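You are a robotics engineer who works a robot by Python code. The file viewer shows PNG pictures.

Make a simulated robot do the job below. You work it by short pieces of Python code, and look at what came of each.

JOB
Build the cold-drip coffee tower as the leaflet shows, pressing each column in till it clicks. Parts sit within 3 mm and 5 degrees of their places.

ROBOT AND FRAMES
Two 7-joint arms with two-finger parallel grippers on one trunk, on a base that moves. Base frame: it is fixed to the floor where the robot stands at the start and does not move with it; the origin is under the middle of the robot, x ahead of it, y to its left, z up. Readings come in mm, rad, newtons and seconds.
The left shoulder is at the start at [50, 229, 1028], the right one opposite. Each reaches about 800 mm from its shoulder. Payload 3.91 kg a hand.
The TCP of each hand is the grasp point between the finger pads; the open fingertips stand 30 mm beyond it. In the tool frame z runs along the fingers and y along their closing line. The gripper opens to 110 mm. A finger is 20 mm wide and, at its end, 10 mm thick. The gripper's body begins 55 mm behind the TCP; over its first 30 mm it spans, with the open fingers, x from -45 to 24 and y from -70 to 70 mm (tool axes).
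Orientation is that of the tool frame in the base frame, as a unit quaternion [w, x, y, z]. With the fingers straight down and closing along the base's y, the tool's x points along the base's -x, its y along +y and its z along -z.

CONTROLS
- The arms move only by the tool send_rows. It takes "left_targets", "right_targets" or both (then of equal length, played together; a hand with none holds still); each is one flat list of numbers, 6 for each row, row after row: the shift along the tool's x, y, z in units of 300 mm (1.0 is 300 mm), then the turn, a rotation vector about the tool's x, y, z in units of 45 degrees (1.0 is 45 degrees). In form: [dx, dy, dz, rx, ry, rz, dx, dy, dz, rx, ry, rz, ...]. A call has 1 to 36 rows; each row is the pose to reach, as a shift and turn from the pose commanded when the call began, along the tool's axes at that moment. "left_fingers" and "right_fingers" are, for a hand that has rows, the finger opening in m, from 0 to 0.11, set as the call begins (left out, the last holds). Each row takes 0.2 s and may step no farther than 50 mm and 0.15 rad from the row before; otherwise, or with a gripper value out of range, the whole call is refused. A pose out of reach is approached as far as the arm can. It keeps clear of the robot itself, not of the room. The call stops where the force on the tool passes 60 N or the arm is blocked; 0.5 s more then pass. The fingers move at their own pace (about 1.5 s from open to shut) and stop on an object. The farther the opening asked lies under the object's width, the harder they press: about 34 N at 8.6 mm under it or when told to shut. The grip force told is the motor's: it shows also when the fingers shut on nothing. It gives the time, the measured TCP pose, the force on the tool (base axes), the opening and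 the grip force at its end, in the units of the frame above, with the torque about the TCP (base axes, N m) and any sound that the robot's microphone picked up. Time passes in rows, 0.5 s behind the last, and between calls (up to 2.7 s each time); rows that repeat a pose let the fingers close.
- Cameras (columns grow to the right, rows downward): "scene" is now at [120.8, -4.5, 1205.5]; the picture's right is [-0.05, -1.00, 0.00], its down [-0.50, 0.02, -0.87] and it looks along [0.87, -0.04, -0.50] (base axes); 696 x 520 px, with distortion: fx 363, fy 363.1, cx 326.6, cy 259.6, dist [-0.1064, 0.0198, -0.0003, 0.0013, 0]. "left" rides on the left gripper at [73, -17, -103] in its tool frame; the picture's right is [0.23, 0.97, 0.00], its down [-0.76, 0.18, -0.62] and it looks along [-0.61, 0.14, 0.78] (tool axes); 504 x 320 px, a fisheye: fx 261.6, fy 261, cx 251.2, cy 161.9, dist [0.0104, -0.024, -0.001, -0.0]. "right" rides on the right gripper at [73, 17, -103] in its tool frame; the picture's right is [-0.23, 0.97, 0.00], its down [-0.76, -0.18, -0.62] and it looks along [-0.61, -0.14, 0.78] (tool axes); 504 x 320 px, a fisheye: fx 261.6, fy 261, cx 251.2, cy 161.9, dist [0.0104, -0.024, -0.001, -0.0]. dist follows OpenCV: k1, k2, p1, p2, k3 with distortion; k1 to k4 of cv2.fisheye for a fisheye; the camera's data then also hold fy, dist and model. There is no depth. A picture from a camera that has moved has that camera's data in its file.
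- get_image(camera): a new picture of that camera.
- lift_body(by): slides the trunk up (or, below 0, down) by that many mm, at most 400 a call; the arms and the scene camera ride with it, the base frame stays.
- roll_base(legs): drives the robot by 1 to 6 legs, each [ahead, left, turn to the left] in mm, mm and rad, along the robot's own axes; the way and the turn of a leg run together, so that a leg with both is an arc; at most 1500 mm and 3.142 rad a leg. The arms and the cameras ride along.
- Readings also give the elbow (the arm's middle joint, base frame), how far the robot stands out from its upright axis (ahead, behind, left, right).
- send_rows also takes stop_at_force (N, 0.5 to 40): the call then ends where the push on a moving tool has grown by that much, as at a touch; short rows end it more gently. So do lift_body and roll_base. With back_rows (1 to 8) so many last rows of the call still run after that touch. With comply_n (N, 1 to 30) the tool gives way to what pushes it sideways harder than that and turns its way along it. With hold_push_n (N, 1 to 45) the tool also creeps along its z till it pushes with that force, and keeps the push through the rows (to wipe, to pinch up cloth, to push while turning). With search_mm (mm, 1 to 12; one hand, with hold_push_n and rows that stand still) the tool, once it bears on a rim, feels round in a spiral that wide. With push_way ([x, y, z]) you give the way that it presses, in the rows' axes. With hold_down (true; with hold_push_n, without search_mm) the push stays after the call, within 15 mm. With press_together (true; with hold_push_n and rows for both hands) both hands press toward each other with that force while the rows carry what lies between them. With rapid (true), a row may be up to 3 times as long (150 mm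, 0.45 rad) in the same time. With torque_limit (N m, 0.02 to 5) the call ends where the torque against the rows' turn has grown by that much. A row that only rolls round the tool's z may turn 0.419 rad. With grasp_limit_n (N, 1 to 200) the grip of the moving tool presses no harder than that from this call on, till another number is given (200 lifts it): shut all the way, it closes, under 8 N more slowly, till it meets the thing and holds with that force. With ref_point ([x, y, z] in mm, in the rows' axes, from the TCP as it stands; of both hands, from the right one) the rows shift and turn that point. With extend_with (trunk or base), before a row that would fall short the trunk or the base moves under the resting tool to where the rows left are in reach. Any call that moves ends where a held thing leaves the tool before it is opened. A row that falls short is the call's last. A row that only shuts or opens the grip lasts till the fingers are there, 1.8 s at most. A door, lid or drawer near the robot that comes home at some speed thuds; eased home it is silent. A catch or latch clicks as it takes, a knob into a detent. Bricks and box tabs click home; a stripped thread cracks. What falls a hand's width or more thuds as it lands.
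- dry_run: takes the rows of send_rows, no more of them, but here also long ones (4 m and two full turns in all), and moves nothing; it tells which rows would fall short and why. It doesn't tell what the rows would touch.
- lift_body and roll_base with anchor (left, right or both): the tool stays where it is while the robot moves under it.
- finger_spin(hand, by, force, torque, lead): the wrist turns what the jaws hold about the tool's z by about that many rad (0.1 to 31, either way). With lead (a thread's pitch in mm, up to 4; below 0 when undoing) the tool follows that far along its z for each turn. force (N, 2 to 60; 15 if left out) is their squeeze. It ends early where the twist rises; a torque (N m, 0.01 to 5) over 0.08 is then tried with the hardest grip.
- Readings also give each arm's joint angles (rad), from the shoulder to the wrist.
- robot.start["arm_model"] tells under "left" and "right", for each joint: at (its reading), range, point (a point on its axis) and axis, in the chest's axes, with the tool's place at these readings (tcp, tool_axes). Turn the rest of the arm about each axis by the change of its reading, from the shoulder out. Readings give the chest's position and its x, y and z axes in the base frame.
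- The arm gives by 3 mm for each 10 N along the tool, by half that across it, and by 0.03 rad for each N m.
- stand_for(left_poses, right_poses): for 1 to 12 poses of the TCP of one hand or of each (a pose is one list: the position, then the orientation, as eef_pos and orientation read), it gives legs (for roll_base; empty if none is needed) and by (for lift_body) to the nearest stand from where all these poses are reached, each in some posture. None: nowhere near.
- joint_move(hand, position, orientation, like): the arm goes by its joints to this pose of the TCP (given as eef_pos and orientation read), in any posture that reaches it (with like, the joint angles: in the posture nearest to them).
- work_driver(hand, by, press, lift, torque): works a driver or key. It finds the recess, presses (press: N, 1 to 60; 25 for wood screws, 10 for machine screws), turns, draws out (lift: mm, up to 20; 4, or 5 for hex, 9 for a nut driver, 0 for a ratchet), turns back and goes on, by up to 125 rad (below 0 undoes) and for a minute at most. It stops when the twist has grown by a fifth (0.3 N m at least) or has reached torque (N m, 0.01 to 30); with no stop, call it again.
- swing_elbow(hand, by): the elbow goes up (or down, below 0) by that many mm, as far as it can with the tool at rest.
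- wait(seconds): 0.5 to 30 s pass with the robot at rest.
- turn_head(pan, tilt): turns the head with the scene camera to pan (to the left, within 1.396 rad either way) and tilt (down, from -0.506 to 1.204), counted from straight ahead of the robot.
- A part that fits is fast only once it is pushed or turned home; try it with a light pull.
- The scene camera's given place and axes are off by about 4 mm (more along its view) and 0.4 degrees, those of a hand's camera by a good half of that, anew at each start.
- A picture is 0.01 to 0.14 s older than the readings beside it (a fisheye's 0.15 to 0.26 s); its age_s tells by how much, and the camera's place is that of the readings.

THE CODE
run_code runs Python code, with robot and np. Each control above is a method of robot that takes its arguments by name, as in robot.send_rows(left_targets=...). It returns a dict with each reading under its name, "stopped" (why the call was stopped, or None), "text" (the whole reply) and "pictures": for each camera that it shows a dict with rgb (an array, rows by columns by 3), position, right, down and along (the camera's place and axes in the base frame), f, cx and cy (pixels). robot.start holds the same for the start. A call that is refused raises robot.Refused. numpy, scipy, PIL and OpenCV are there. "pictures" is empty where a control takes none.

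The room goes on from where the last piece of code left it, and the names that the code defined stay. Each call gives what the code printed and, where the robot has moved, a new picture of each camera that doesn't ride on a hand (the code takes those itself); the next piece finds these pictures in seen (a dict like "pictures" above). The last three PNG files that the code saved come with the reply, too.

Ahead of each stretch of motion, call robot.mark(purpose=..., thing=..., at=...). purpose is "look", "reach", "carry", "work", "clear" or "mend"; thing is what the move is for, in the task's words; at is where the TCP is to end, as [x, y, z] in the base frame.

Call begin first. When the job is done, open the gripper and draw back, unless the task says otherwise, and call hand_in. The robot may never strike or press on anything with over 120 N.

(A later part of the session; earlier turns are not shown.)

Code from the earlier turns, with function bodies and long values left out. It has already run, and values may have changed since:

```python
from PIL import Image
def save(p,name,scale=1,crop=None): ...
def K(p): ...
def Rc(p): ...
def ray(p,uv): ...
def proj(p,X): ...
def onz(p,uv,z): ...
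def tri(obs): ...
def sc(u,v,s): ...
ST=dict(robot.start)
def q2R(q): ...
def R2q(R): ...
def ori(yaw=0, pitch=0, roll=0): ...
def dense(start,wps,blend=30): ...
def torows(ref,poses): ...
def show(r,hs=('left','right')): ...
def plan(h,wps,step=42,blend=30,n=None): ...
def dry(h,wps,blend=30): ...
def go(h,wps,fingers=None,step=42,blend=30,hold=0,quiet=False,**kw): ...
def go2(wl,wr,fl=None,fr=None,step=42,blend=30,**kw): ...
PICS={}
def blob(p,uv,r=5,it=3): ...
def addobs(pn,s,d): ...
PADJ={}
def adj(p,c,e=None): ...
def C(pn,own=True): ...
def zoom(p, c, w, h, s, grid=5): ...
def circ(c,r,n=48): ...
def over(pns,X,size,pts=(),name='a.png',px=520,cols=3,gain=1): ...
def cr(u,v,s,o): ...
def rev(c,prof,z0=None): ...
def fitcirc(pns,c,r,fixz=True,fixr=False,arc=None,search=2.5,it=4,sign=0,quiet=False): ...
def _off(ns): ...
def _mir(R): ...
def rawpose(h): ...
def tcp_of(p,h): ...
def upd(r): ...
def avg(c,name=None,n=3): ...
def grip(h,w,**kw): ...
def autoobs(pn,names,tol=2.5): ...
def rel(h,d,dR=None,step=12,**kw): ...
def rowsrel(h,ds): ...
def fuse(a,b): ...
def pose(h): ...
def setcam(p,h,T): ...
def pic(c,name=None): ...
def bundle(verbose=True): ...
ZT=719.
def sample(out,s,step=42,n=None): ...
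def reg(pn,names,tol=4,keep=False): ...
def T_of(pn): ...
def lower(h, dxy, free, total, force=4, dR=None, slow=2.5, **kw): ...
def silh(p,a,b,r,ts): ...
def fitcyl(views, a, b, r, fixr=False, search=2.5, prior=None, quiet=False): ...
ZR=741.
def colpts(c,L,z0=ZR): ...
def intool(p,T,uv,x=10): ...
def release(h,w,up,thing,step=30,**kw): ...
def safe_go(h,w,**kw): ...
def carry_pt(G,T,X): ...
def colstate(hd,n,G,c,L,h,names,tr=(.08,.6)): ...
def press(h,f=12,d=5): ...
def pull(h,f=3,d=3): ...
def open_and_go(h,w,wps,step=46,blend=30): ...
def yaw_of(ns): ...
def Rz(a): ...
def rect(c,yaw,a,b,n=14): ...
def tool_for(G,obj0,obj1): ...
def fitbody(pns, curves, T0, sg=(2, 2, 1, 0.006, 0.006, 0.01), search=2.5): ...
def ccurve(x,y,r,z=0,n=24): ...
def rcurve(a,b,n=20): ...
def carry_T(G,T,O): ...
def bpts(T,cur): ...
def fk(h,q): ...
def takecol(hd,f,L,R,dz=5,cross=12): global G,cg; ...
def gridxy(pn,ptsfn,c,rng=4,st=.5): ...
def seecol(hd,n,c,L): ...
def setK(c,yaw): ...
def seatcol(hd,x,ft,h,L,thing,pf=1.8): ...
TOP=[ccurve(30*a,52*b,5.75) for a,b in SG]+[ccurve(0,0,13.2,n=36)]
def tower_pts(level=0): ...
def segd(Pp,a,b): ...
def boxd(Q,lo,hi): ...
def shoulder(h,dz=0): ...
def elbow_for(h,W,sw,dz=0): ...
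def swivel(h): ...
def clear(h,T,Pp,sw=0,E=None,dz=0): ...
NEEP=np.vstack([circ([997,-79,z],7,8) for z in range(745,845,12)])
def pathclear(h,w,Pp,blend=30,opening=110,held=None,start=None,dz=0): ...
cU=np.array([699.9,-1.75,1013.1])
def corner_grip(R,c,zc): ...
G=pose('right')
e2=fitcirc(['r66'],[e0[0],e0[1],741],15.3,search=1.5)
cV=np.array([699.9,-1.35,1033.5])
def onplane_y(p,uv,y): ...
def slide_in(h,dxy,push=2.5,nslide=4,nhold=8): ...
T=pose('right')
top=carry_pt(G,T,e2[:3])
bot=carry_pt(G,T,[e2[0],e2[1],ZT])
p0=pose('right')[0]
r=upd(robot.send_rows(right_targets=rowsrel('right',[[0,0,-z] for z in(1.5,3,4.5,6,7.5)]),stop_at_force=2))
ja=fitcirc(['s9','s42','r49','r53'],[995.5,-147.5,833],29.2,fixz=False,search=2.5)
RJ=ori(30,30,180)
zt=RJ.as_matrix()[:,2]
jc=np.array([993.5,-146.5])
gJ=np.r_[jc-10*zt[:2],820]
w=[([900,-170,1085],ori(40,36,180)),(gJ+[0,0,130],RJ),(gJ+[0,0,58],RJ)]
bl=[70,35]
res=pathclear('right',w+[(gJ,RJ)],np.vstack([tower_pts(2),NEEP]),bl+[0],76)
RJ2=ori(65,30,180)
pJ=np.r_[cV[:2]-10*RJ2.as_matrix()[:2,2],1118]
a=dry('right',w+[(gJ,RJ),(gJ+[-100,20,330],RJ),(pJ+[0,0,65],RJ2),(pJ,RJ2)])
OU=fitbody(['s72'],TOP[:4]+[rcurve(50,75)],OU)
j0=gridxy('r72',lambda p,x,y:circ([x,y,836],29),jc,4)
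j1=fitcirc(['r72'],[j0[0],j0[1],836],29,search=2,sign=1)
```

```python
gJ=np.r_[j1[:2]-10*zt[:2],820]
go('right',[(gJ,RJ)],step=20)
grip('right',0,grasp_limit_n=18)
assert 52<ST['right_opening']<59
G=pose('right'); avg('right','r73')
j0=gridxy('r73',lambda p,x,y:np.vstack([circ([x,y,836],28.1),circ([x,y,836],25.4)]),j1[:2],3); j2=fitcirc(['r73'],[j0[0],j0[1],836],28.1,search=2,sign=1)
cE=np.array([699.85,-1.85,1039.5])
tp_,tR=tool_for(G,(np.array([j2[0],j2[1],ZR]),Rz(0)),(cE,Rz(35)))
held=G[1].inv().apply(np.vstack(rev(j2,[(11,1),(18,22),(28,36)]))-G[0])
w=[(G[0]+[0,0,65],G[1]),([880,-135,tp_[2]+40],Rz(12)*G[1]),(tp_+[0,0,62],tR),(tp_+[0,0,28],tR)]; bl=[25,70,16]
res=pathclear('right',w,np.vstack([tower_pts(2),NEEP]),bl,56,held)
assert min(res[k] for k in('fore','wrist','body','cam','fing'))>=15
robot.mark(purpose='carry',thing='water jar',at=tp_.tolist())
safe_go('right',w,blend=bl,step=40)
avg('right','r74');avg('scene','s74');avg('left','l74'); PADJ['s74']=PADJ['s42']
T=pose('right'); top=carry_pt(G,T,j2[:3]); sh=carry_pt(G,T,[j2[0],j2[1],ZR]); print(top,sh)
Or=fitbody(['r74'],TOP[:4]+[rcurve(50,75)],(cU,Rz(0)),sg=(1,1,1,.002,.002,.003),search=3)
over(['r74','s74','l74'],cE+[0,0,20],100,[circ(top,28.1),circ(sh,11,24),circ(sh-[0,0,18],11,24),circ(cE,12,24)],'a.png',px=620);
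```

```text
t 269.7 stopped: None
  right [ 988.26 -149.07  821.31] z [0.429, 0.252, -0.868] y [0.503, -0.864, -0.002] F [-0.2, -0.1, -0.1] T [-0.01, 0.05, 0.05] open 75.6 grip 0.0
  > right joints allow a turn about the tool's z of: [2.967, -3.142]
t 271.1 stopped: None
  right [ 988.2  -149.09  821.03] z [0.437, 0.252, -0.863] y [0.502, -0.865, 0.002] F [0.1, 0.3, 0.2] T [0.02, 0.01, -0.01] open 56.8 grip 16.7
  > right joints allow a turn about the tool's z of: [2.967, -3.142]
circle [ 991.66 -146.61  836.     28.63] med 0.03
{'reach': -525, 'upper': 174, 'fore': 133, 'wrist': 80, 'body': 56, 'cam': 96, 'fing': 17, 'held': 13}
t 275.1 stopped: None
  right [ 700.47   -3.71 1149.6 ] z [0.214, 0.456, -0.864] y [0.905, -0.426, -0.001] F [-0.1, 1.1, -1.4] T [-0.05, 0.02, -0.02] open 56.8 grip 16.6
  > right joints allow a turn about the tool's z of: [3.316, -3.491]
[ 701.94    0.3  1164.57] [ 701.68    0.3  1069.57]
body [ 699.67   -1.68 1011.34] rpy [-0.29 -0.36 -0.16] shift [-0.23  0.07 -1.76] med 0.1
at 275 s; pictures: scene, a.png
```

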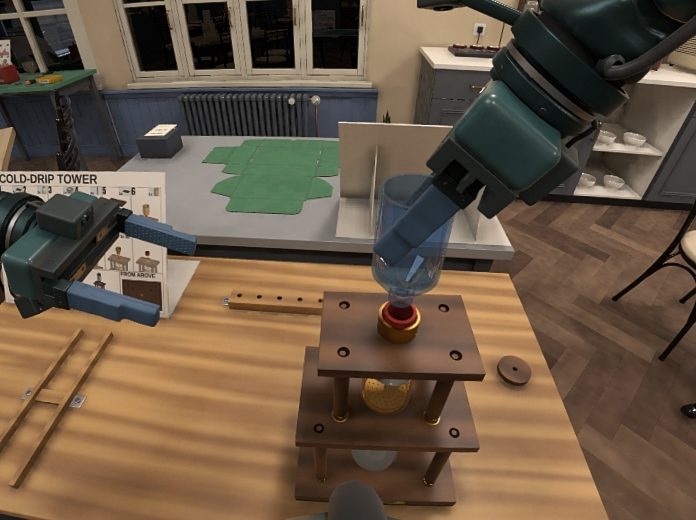

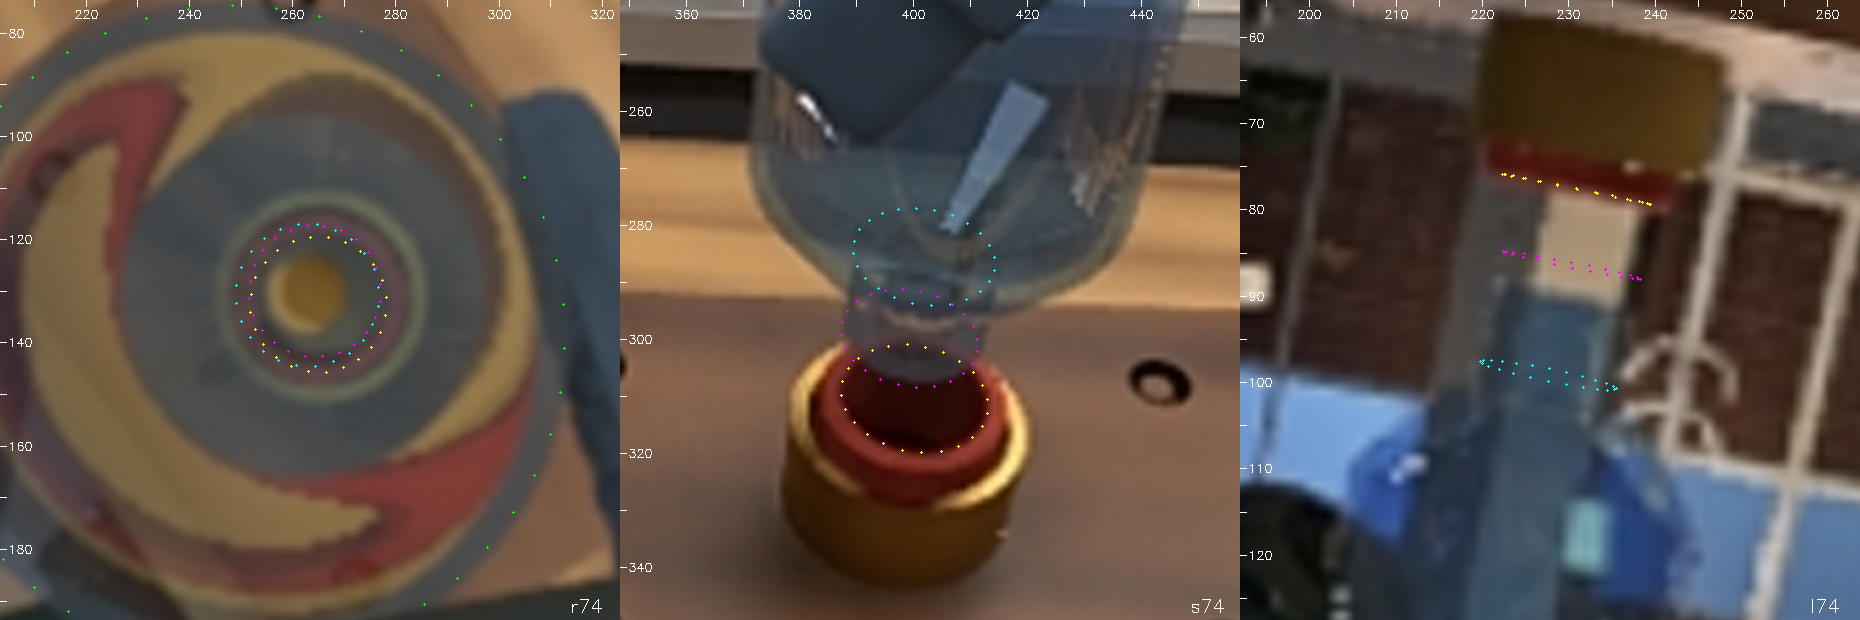

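```python
x1=fitcyl({'l74':(.1,.9),'s74':(.0,.4)},[701,0,1055],[701,0,1069],11.3,search=2,prior=.05)
x2=fitcyl({'l74':(.05,.95),'s74':(.02,.3)},[701.5,0.3,1088],[701.9,0.3,1165],28.5,search=2,prior=.05)
t_=fitcirc(['s74'],[701.9,.3,1166.3],28.5,fixr=True,search=2.5,arc=(0,180))
n_=fitcirc(['s74'],[701,0,1054.5],11.3,fixr=True,search=2,arc=(80,260))
over(['s74','l74'],cE+[0,0,20],60,[circ([701.3,0,1054.5],11.3,16),circ([701.3,0,1071],11.3,16),circ(cE,15.2,16)],'a.png',px=850,gain=1.5)
over(['s74','l74'],cE+[0,0,65],170,[circ([701.9,.3,1166.3],28.5)],'b.png',px=850);
```

```text
cyl foot [701.33  -0.16] top [700.75   0.12] r 11.25 med 0.16
cyl foot [701.7   -0.17] top [703.18   0.3 ] r 28.99 med 0.12
circle [ 699.63   -1.64 1166.3    28.5 ] med 0.0
circle [ 700.3    0.1 1054.5   11.3] med 0.1
at 275 s; pictures: a.png, b.png
```

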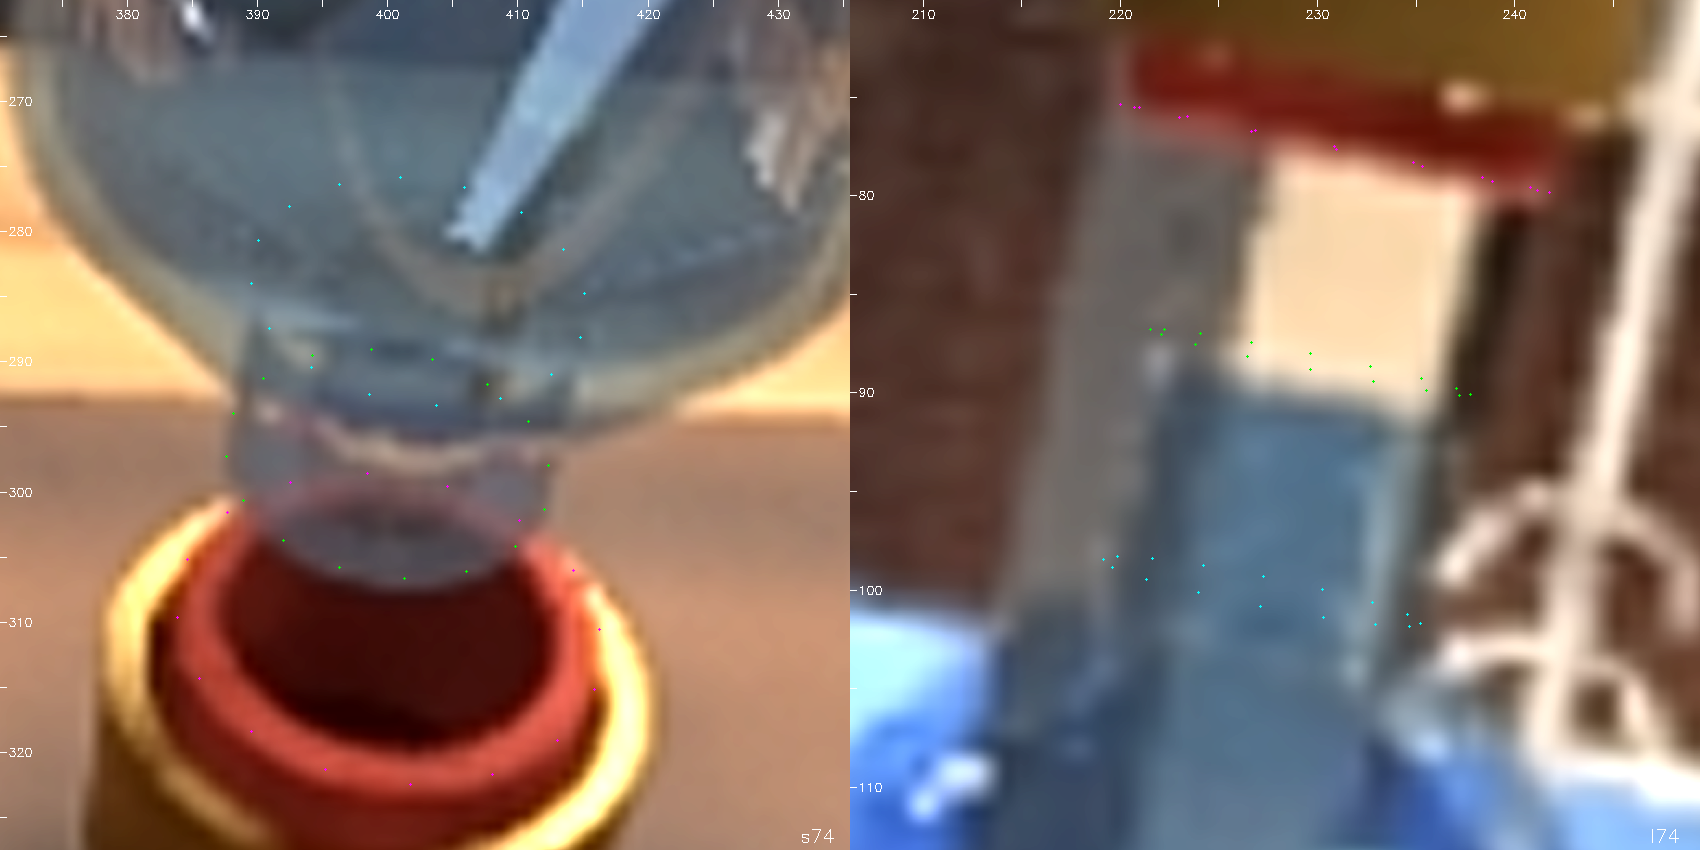

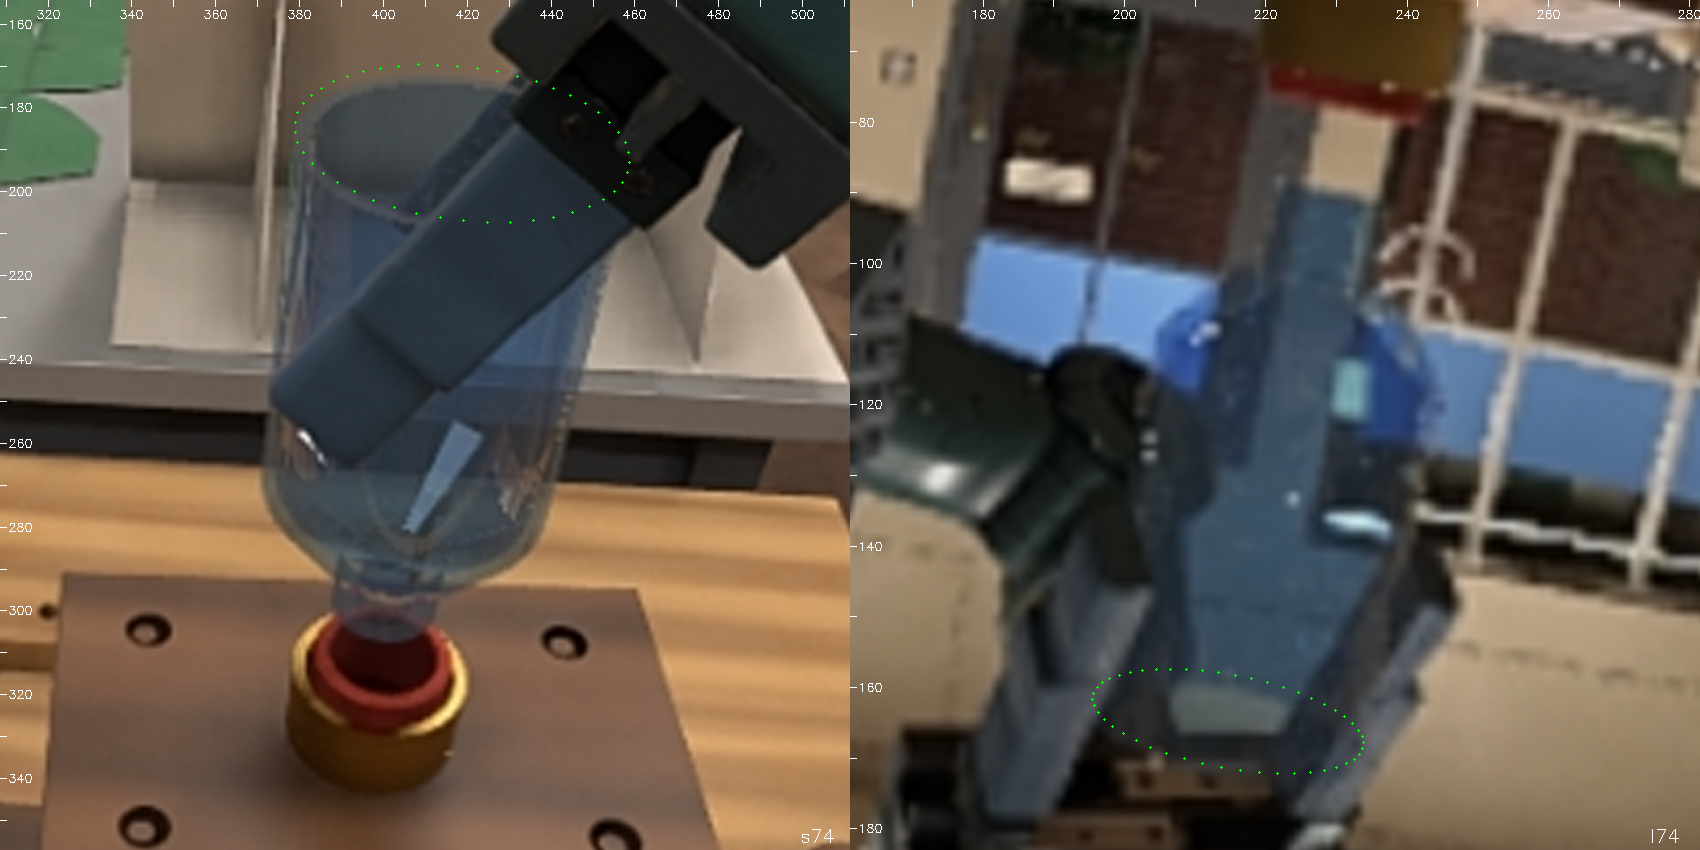

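```python
r=lower('right',[-1.15,-1.65],12,36,2.5,slow=3)
avg('right','r75');avg('scene','s75');avg('left','l75'); PADJ['s75']=PADJ['s42']
T=pose('right'); top=carry_pt(G,T,j2[:3]); sh=carry_pt(G,T,[j2[0],j2[1],ZR]); print(top,sh)
x2=fitcyl({'l75':(.05,.95),'s75':(.02,.3)},sh+[0,0,18],top,28.8,search=2,prior=.05)
over(['r75','s75','l75'],cE+[0,0,10],75,[circ(cE,15.2,16)],'a.png',px=620,gain=1.4);
```

```text
t 277.8 stopped: stopped in row 11 (right hand): the force on the tool changed by as much as was asked; the commanded pose now lies on the row's line, as far along as the tool got
  right [ 698.36   -6.1  1120.22] z [0.213, 0.457, -0.864] y [0.904, -0.427, -0.003] F [-0.3, -0.2, -0.1] T [0.04, 0.02, -0.06] open 56.8 grip 16.9
  > right joints allow a turn about the tool's z of: [2.618, -3.316]
  > stopped in row 11 (right hand): the force on the tool changed by as much as was asked; the commanded pose now lies on the row's line, as far along as the tool got
  moved [ -2.1   -2.4  -29.38]
[ 699.86   -2.12 1135.18] [ 699.45   -2.   1040.18]
cyl foot [701.54  -2.61] top [698.91  -1.18] r 28.94 med 0.19
at 278 s; pictures: scene, a.png
```

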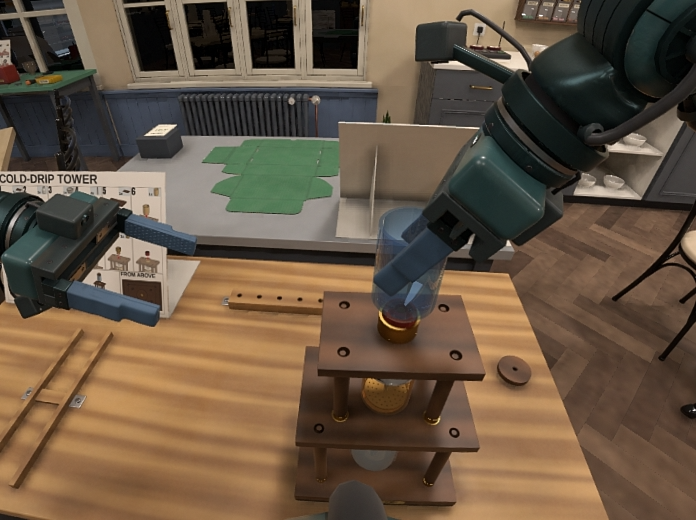

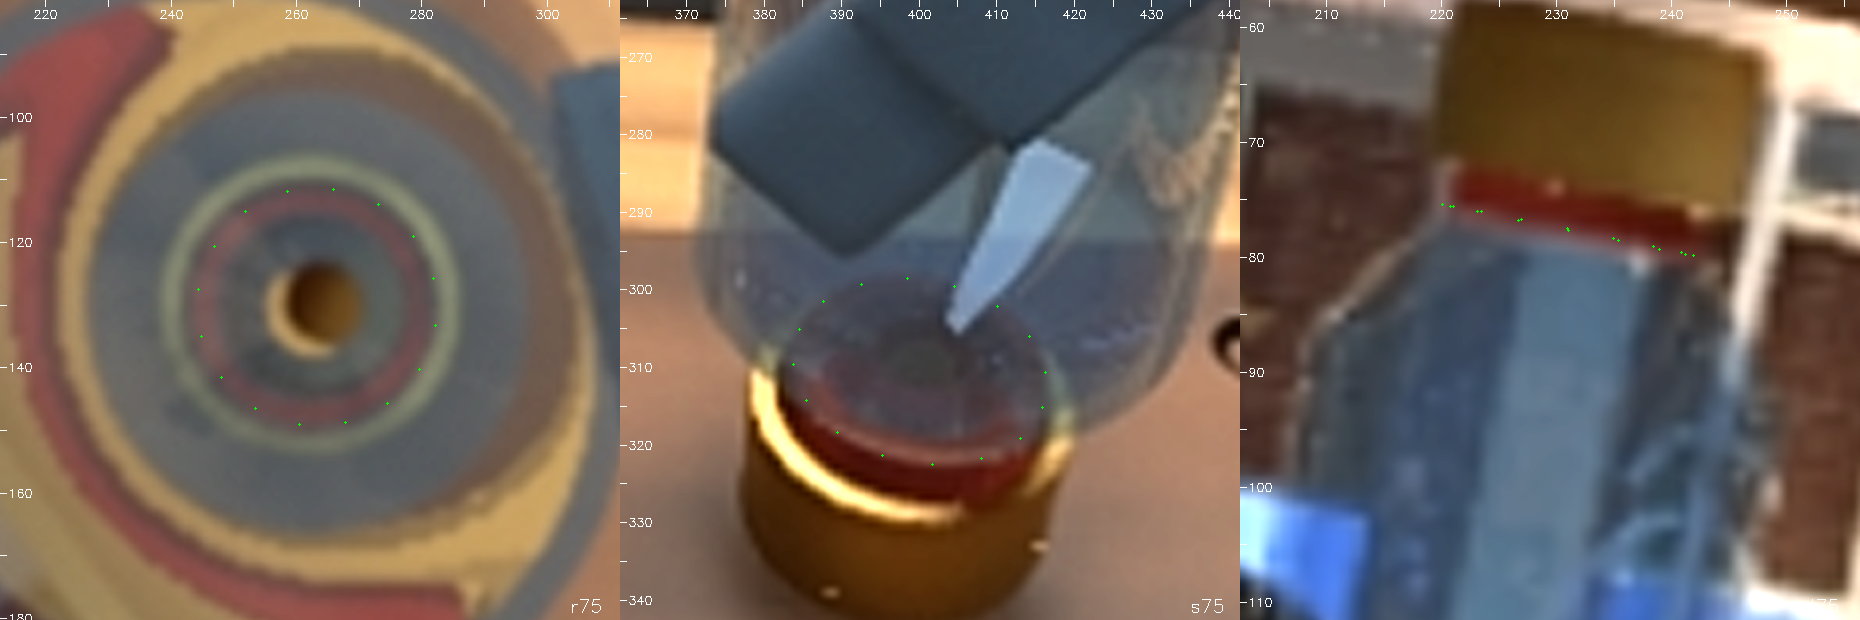

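```python
li=fitcirc(['s3','s9','r3','s4','r50'],[850,-266,734],29.5,fixz=False,search=1.5)
RL=ori(30,22,180); gL=np.array([li[0],li[1],724.5])-RL.apply([-5,0,29.3])*[1,1,0]-RL.apply([-10,0,30])*[0,0,1]; print(gL)
release('right',78,66,'water jar',step=28)
w=[([820,-230,1160],ori(40,25,180)),(gL+[0,0,150],RL),(gL+[0,0,26],RL)]; bl=[90,40]
res=pathclear('right',w+[(gL,RL)],np.vstack([tower_pts(3),NEEP]),bl+[0],78)
assert min(v for k,v in res.items() if k!='reach')>=14
RL2=ori(65,22,180); pL=np.array([696,-9,1166])
a=dry('right',w+[(gL,RL),(gL+[-20,20,430],RL),(pL+[0,0,50],RL2),(pL,RL2)])
assert 'every row is in reach' in a['text']
robot.mark(purpose='reach',thing='jar lid',at=gL.tolist())
safe_go('right',w,blend=bl,step=46)
avg('right','r76');avg('scene','s76');avg('left','l76'); PADJ['s76']=PADJ['s42']
l1=fitcirc(['r76'],np.r_[gridxy('r76',lambda p,x,y:np.vstack([circ([x,y,734],29.5),circ([x,y,734],3.3,16)]),li[:2],4),734],29.5,search=1.5)
lh=fitcirc(['r76'],l1[:3],3.3,search=1.5)
jx=fitcyl({'l76':(.05,.95),'s76':(.05,.95)},[700,-2,1058],[700,-2,1134],28.8,search=2,prior=.05)
jt=fitcirc(['s76','l76'],[700,-2,1134.5],28.6,fixz=False,search=2)
a=over(['r76'],li[:3],90,[circ(l1,l1[3])],None,px=620)
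b=over(['s76','l76'],cE+[0,0,50],150,[circ(jt,jt[3])],None,px=620); Image.fromarray(np.hstack([a,b])).save('a.png')
```

```text
circle [ 848.6  -264.58  735.75   29.46] med 0.2
[ 843.11 -267.75  756.06]
t 279.6 stopped: None
  right [ 699.14   -5.47 1184.67] z [0.215, 0.455, -0.864] y [0.904, -0.428, -0.001] F [0.1, -0.3, 0.2] T [-0.02, -0.04, -0.01] open 78.0 grip 0.1
  > right joints allow a turn about the tool's z of: [3.316, -3.491]
{'reach': -445, 'upper': 223, 'fore': 156, 'wrist': 108, 'body': 92, 'cam': 144, 'fing': 24}
36 rows; every row is in reach
t 283.2 stopped: None
  right [ 844.2  -267.82  783.36] z [0.325, 0.187, -0.927] y [0.507, -0.862, 0.004] F [-0.3, -1.2, -0.6] T [0.01, 0.01, 0.01] open 78.0 grip 0.1
  > right joints allow a turn about the tool's z of: [2.967, -3.142]
circle [ 848.02 -264.7   734.     29.2 ] med 0.1
circle [ 850.59 -268.83  734.      9.01] med 0.03
cyl foot [700.14  -2.22] top [701.6   -2.95] r 28.73 med 0.22
circle [ 700.2    -2.21 1134.26   28.72] med 0.29
at 283 s; pictures: scene, a.png
```

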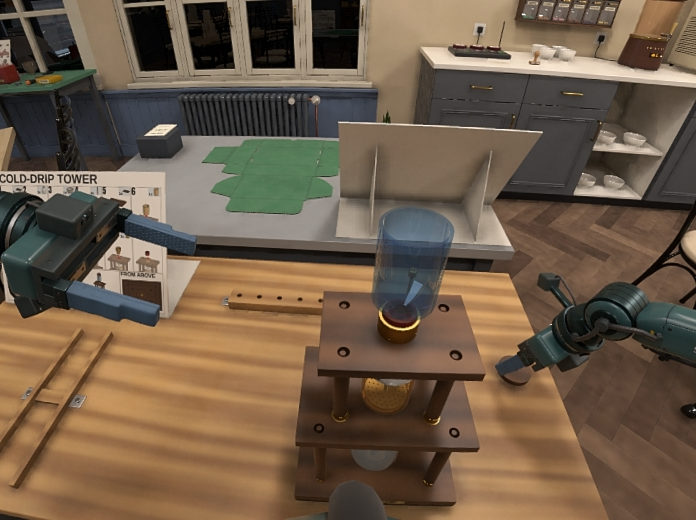

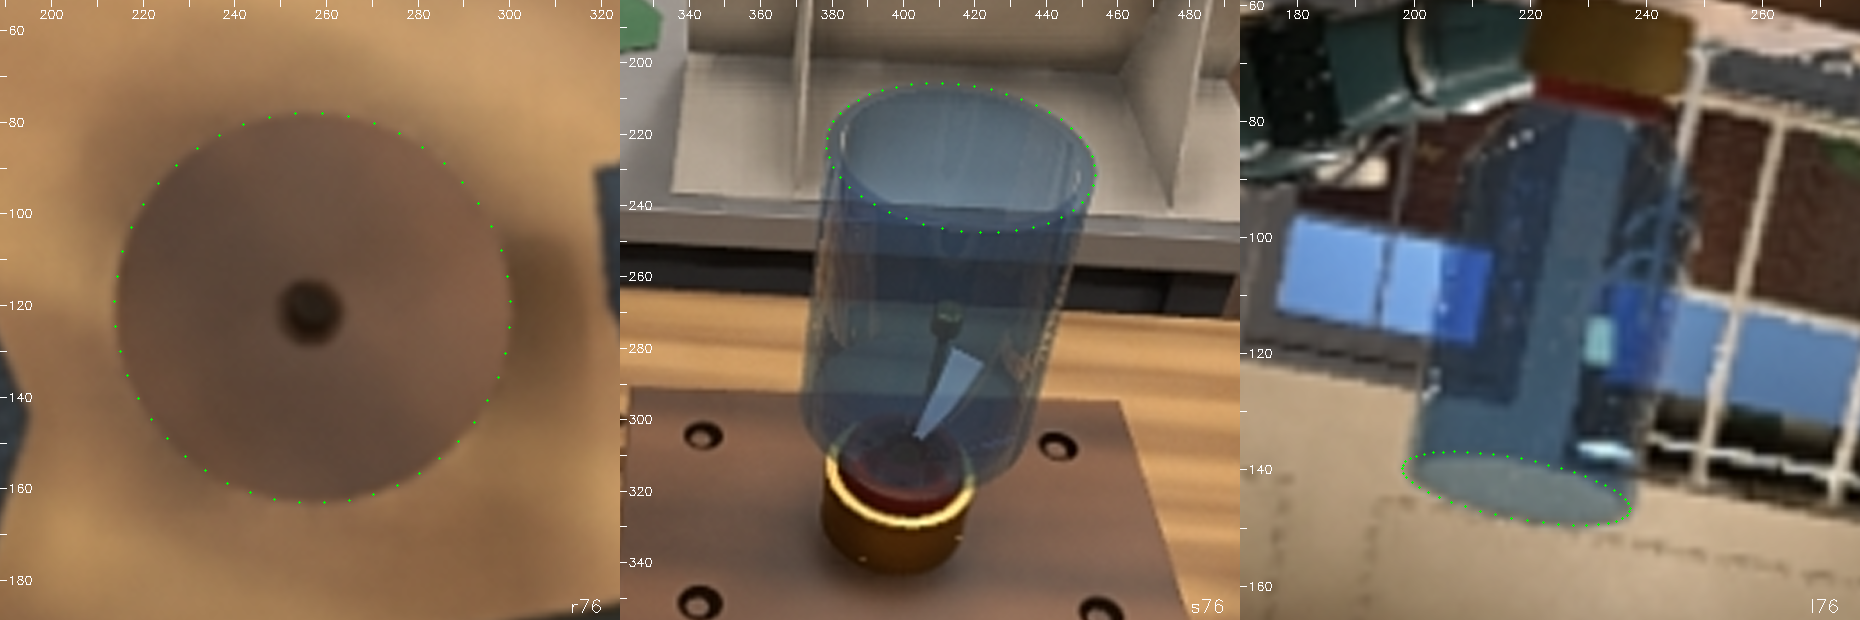

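```python
gL=np.array([l1[0],l1[1],724.8])-RL.apply([-5,0,29.3])*[1,1,0]-RL.apply([-10,0,30])*[0,0,1]
go('right',[(gL,RL)],step=12)
grip('right',0,grasp_limit_n=20)
assert 54<ST['right_opening']<61
G=pose('right'); avg('right','r77')
l2=fitcirc(['r77'],np.r_[gridxy('r77',lambda p,x,y:np.vstack([circ([x,y,734],29.3),circ([x,y,734],4.7,24)]),l1[:2],4),734],29.3,search=1.5)
cJ=np.array([700.2,-2.2,1134.3])
tp_,tR=tool_for(G,(np.array([l2[0],l2[1],ZT]),Rz(0)),(cJ,Rz(35)))
held=G[1].inv().apply(np.vstack(rev(l2,[(25,0),(29.5,5)]))-G[0])
w=[(G[0]+[0,0,60],G[1]),([810,-200,tp_[2]+20],Rz(15)*G[1]),(tp_+[0,0,42],tR),(tp_+[0,0,10],tR)]; bl=[25,80,16]
res=pathclear('right',w,np.vstack([tower_pts(3),NEEP]),bl,59,held)
assert min(res[k] for k in('fore','wrist','body','cam','fing'))>=15
robot.mark(purpose='carry',thing='jar lid',at=(tp_-[0,0,5]).tolist())
safe_go('right',w,blend=bl,step=42)
avg('right','r78');avg('scene','s78');avg('left','l78'); PADJ['s78']=PADJ['s42']
T=pose('right'); top=carry_pt(G,T,l2[:3]); bot=carry_pt(G,T,[l2[0],l2[1],ZT]); print(top,bot)
Or=fitbody(['r78'],TOP[:4]+[rcurve(50,75)],(cU,Rz(0)),sg=(1,1,1,.002,.002,.003),search=3)
lt=fitcirc(['s78','l78'],top,29.3,fixr=True,fixz=False,search=3,arc=(40,140))
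over(['r78','s78','l78'],cJ+[0,0,10],100,[circ(top,29.3),circ(bot,25,24),circ(cJ,28.7,24)],'a.png',px=620,gain=1.3);
```

```text
t 284.4 stopped: None
  right [ 842.73 -268.14  755.67] z [0.321, 0.191, -0.928] y [0.501, -0.865, -0.005] F [-0.5, -0.4, 0.2] T [0.0, 0.02, 0.03] open 78.0 grip 0.1
  > right joints allow a turn about the tool's z of: [2.967, -3.142]
t 285.6 stopped: None
  right [ 842.05 -268.2   754.88] z [0.322, 0.19, -0.928] y [0.502, -0.865, -0.003] F [-0.2, -0.9, 0.8] T [0.01, -0.05, 0.0] open 58.0 grip 18.6
  > right joints allow a turn about the tool's z of: [2.967, -3.142]
circle [ 847.66 -264.25  734.     29.59] med 0.1
{'reach': -444, 'upper': 219, 'fore': 158, 'wrist': 109, 'body': 96, 'cam': 143, 'fing': 25, 'held': 21}
t 289.9 stopped: None
  right [ 698.56   -8.55 1180.55] z [0.154, 0.341, -0.927] y [0.905, -0.425, -0.006] F [0.8, 0.7, 0.0] T [-0.01, 0.02, 0.01] open 58.0 grip 18.3
  > right joints allow a turn about the tool's z of: [3.316, -3.491]
[ 700.88   -2.08 1159.67] [ 700.85   -2.06 1144.67]
body [ 699.01   -1.29 1010.56] rpy [-0.06 -0.02 -0.04] shift [-0.89  0.46 -2.54] med 0.09
circle [ 698.21   -1.31 1163.18   29.3 ] med 0.16
at 290 s; pictures: scene, a.png
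```

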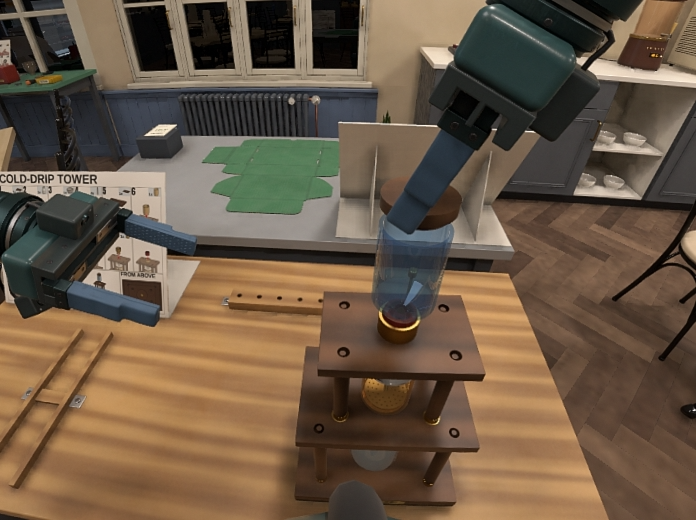

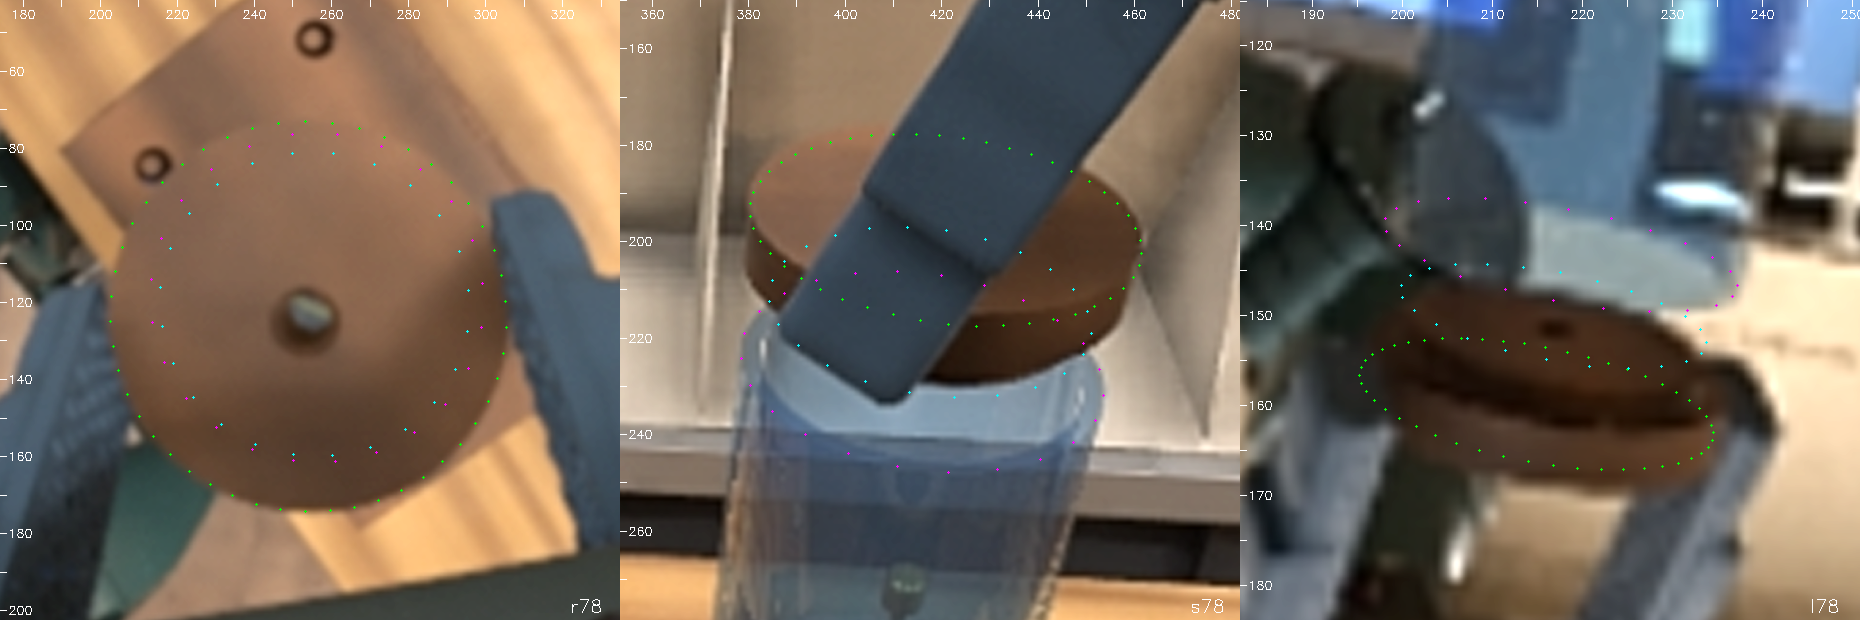

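```python
p=C('l78'); hb=blob(p,(217,151.3),2); print(hb, onplane_y(p,(217,151.3) if hb is None else hb,-1.2))
for z in(1161.5,1162.3,1163): fitcirc(['s78'],[700.8,-1.3,z],29.4,fixr=True,search=2.5)
fitcirc(['l78'],[700.8,-1.3,1147.5],25,fixz=False,search=1.5)
fitcirc(['l76'],cJ,28.7,fixr=True,search=1.5); fitcirc(['s76'],cJ,28.7,fixr=True,search=1.5); fitcirc(['s76'],cJ,26,search=1.5);
```

```text
None [ 701.49   -1.2  1146.63]
circle [ 701.07   -1.66 1161.5    29.4 ] med 0.08
circle [ 699.76   -1.41 1162.3    29.4 ] med 0.1
circle [ 698.58   -1.34 1163.     29.4 ] med 0.13
circle [   31325.33 -2347176.93   715617.03   161250.86] med 0.17
circle [ 701.02   -1.04 1134.3    28.7 ] med 0.3
circle [ 699.89   -2.2  1134.3    28.7 ] med 0.1
circle [ 699.84   -2.35 1134.3    25.68] med 0.06
at 290 s; pictures: none, as the robot has not moved
```

```python
r=lower('right',[-0.85,-0.45],9,22,1.8,slow=2.5)
avg('right','r79');avg('scene','s79');avg('left','l79'); PADJ['s79']=PADJ['s42']
T=pose('right'); top=carry_pt(G,T,l2[:3]); print(top)
fitcirc(['s79'],[700,-2.2,1144.3],29.4,fixr=True,search=2.5)
over(['r79','s79','l79'],cJ+[0,0,0],100,[circ(cJ+[0,0,10],29.3),circ(cJ,28.7,24)],'a.png',px=620,gain=1.3);
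```

```text
t 292.1 stopped: stopped in row 8 (right hand): the force on the tool changed by as much as was asked; the commanded pose now lies on the row's line, as far along as the tool got
  right [ 698.21   -8.69 1162.24] z [0.154, 0.343, -0.927] y [0.905, -0.426, -0.007] F [-0.4, 0.6, -0.5] T [0.02, -0.03, 0.0] open 58.0 grip 18.5
  > right joints allow a turn about the tool's z of: [3.316, -3.491]
  > stopped in row 8 (right hand): the force on the tool changed by as much as was asked; the commanded pose now lies on the row's line, as far along as the tool got
  moved [ -0.34  -0.14 -18.31]
[ 700.54   -2.17 1141.38]
circle [ 700.31   -1.96 1144.3    29.4 ] med 0.1
at 292 s; pictures: scene, a.png
```

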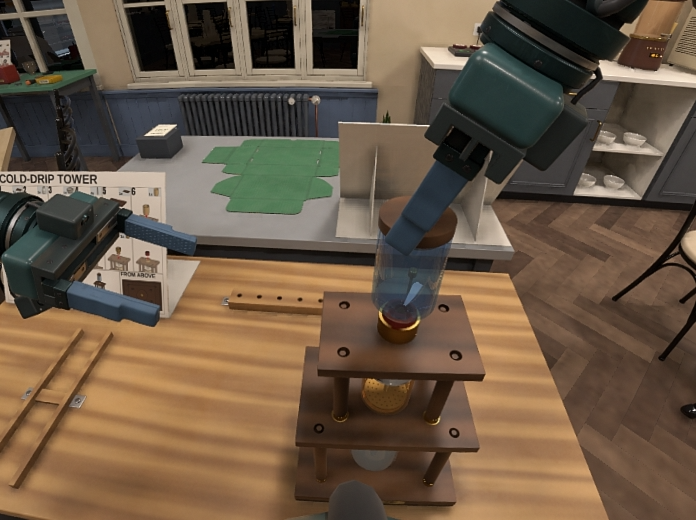

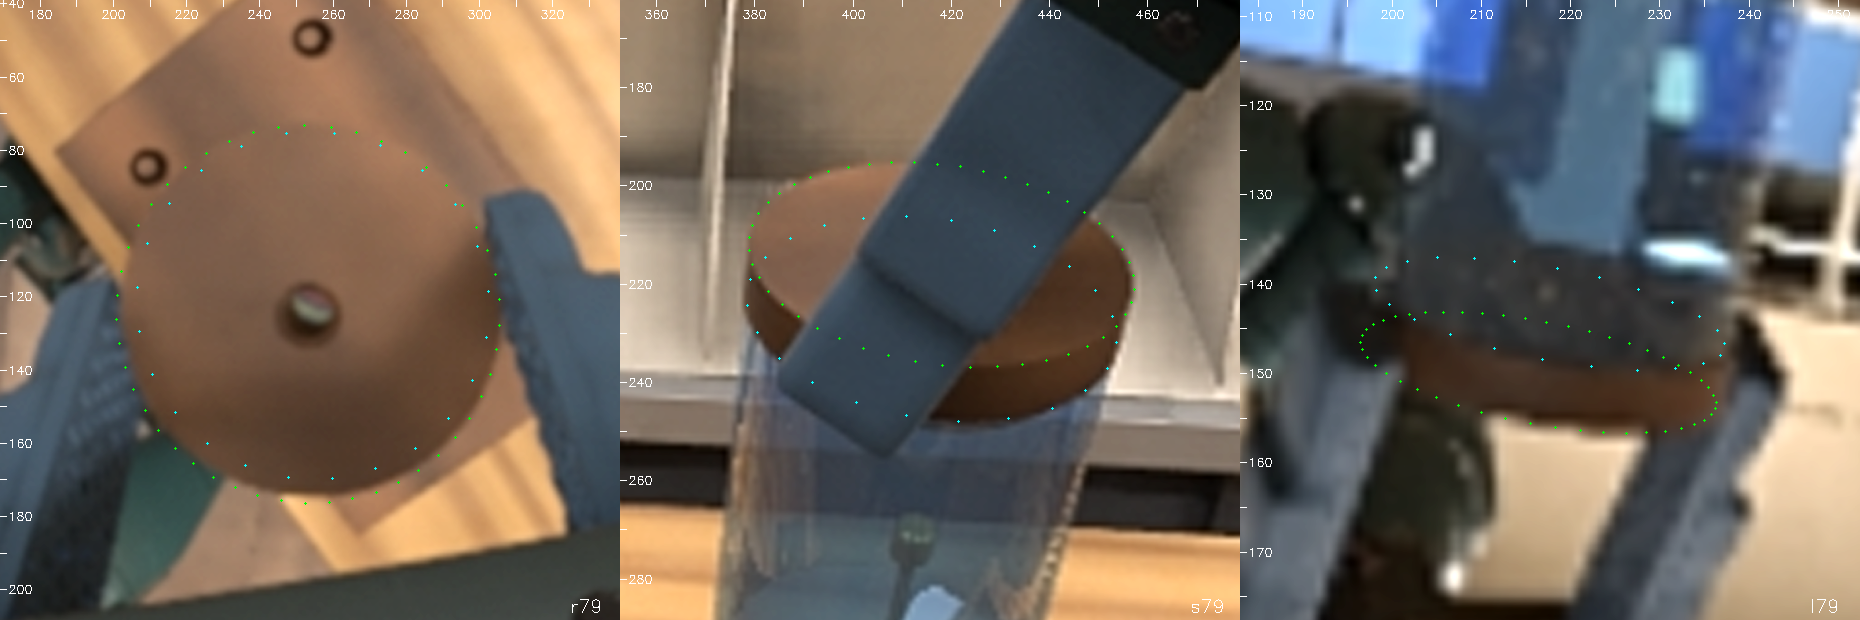

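```python
nx=fitcyl({'r49':(.05,.95),'r53':(.05,.95),'s9':(.05,.95),'l12':(.05,.95),'s42':(.05,.95)},[996.4,-78.5,741],[997.3,-81,820],2.5,search=1.5,prior=.05)
nh=fitcirc(['r49','r53','l12','l42'],[997.5,-81.7,837],7.5,fixz=False,search=2,sign=-1)
over(['r49','r53','l12'],[997,-81,822],55,[circ(nh,nh[3],24),circ(nh[:3]+[0,.4,-14],nh[3],24)],'a.png',px=600)
for pt in(30,40,48):
    RN=ori(10,pt,180); gN=corner_grip(RN,nh[:2],825); RN2=ori(65,pt,180); pN=corner_grip(RN2,cJ,1146)
    p,R=pose('right')
    print(pt,end=' '); dry('right',[(p+[0,0,40],R),([900,-150,1170],ori(35,pt,180)),(gN+[0,0,100],RN),(gN,RN),(gN+[0,0,60],RN),(gN+[-100,-30,430],RN),(pN+[0,0,145],RN2),(pN,RN2)])
```

```text
cyl foot [995.46 -79.25] top [995.   -81.27] r 2.76 med 0.2
circle [995.22 -82.24 838.42   6.95] med 0.14
30 36 rows; every row is in reach
40 36 rows; every row is in reach
48 36 rows; every row is in reach
at 292 s; pictures: scene, a.png
```

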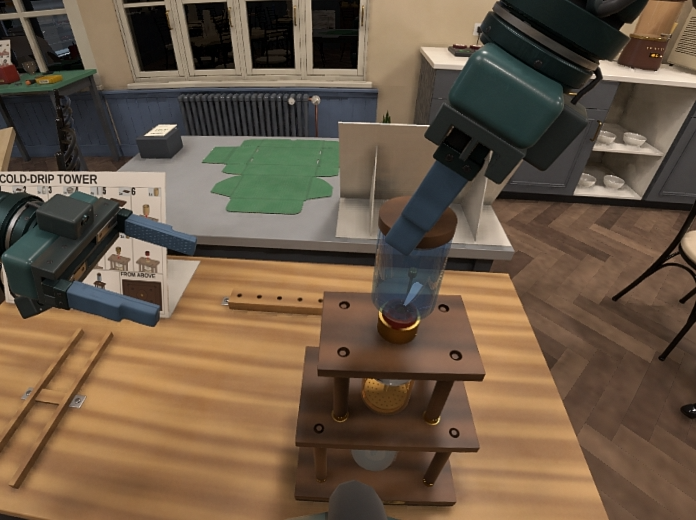

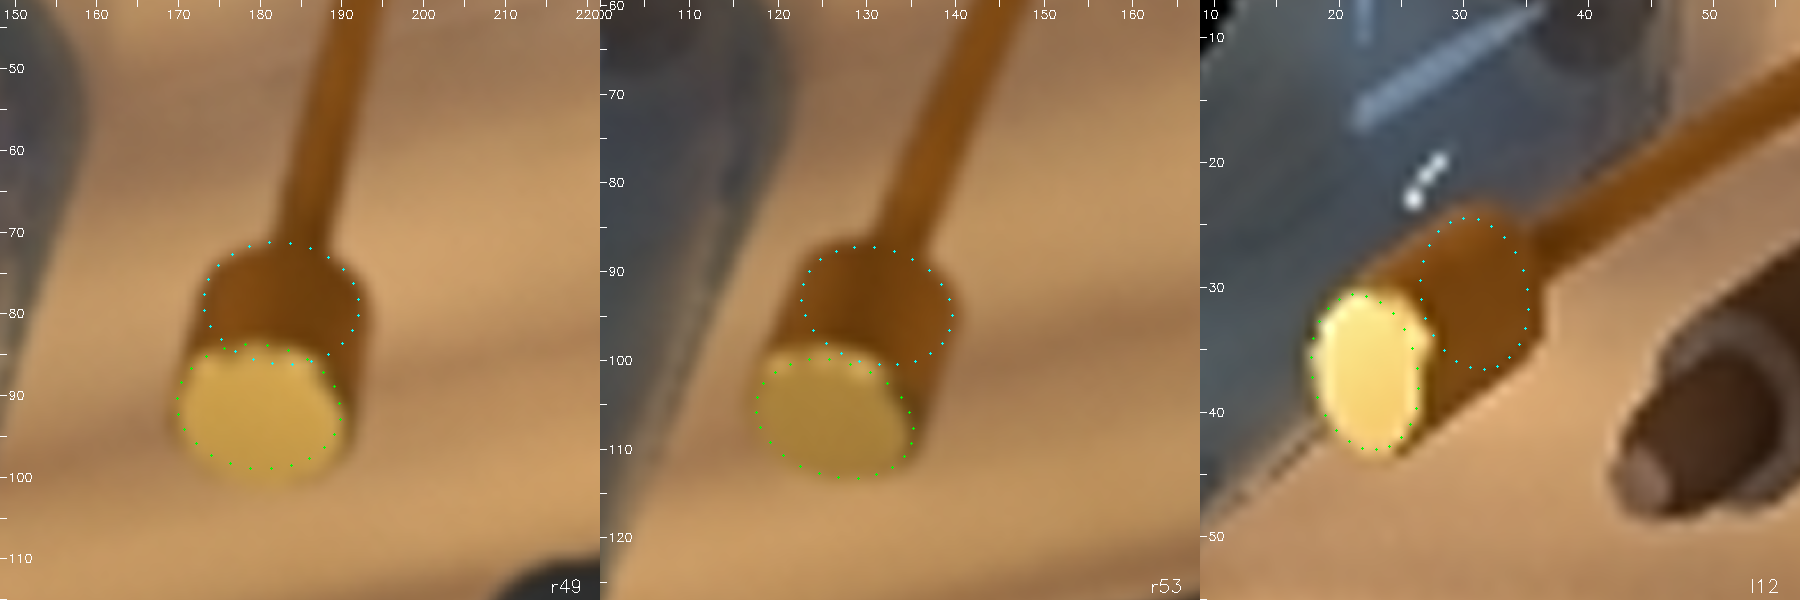

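```python
RN=ori(0,30,180); gN=np.array([995.3,-79.5,825.3])-RN.apply([-7,0,29.3])*[1,1,0]-RN.apply([-10,0,30])*[0,0,1]; print(gN)
release('right',74,45,'jar lid',step=28)
w=[([900,-140,1170],ori(30,27,180)),(gN+[0,0,130],RN),(gN+[0,0,30],RN)]; bl=[80,40]
res=pathclear('right',w+[(gN,RN)],tower_pts(3),bl+[0],74)
assert min(v for k,v in res.items() if k!='reach')>=25
robot.mark(purpose='reach',thing='brass needle',at=gN.tolist())
safe_go('right',w,fingers=34,blend=bl,step=46)
avg('right','r80');avg('scene','s80');avg('left','l80'); PADJ['s80']=PADJ['s42']
n1=fitcirc(['r80'],np.r_[gridxy('r80',lambda p,x,y:circ([x,y,838],7.7),nh[:2],4),838],7.7,search=1.2)
ld=fitcirc(['s80'],[700.2,-2,1144.3],29.4,fixr=True,search=2.5)
hb=blob(PICS['s80'],proj(C('s80'),ld[:3]),7); print(onz(C('s80'),hb,1144.3))
a=over(['r80'],nh[:3],60,[circ(n1,n1[3],24)],None,px=620)
b=over(['s80','l80'],cJ,100,[circ(ld,ld[3]),circ(ld,4.7,16)],None,px=620); Image.fromarray(np.hstack([a,b])).save('a.png')
```

```text
[986.71 -79.5  856.28]
t 294.0 stopped: None
  right [ 698.64   -6.85 1208.03] z [0.155, 0.342, -0.927] y [0.905, -0.426, -0.006] F [-0.4, 0.6, -1.3] T [0.0, -0.01, 0.01] open 73.8 grip 0.0
  > right joints allow a turn about the tool's z of: [3.316, -3.491]
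{'reach': -513, 'upper': 141, 'fore': 57, 'wrist': 83, 'body': 102, 'cam': 164, 'fing': 40}
t 297.6 stopped: None
  right [986.98 -81.71 887.6 ] z [0.504, -0.001, -0.864] y [-0.001, -1.0, 0.001] F [-0.4, 0.1, 0.0] T [0.02, -0.02, -0.02] open 33.6 grip 0.0
  > right joints allow a turn about the tool's z of: [2.443, -4.014]
circle [994.91 -82.05 838.     7.56] med 0.16
circle [ 700.18   -2.17 1144.3    29.4 ] med 0.11
[ 698.22   -2.07 1144.3 ]
at 298 s; pictures: scene, a.png
```

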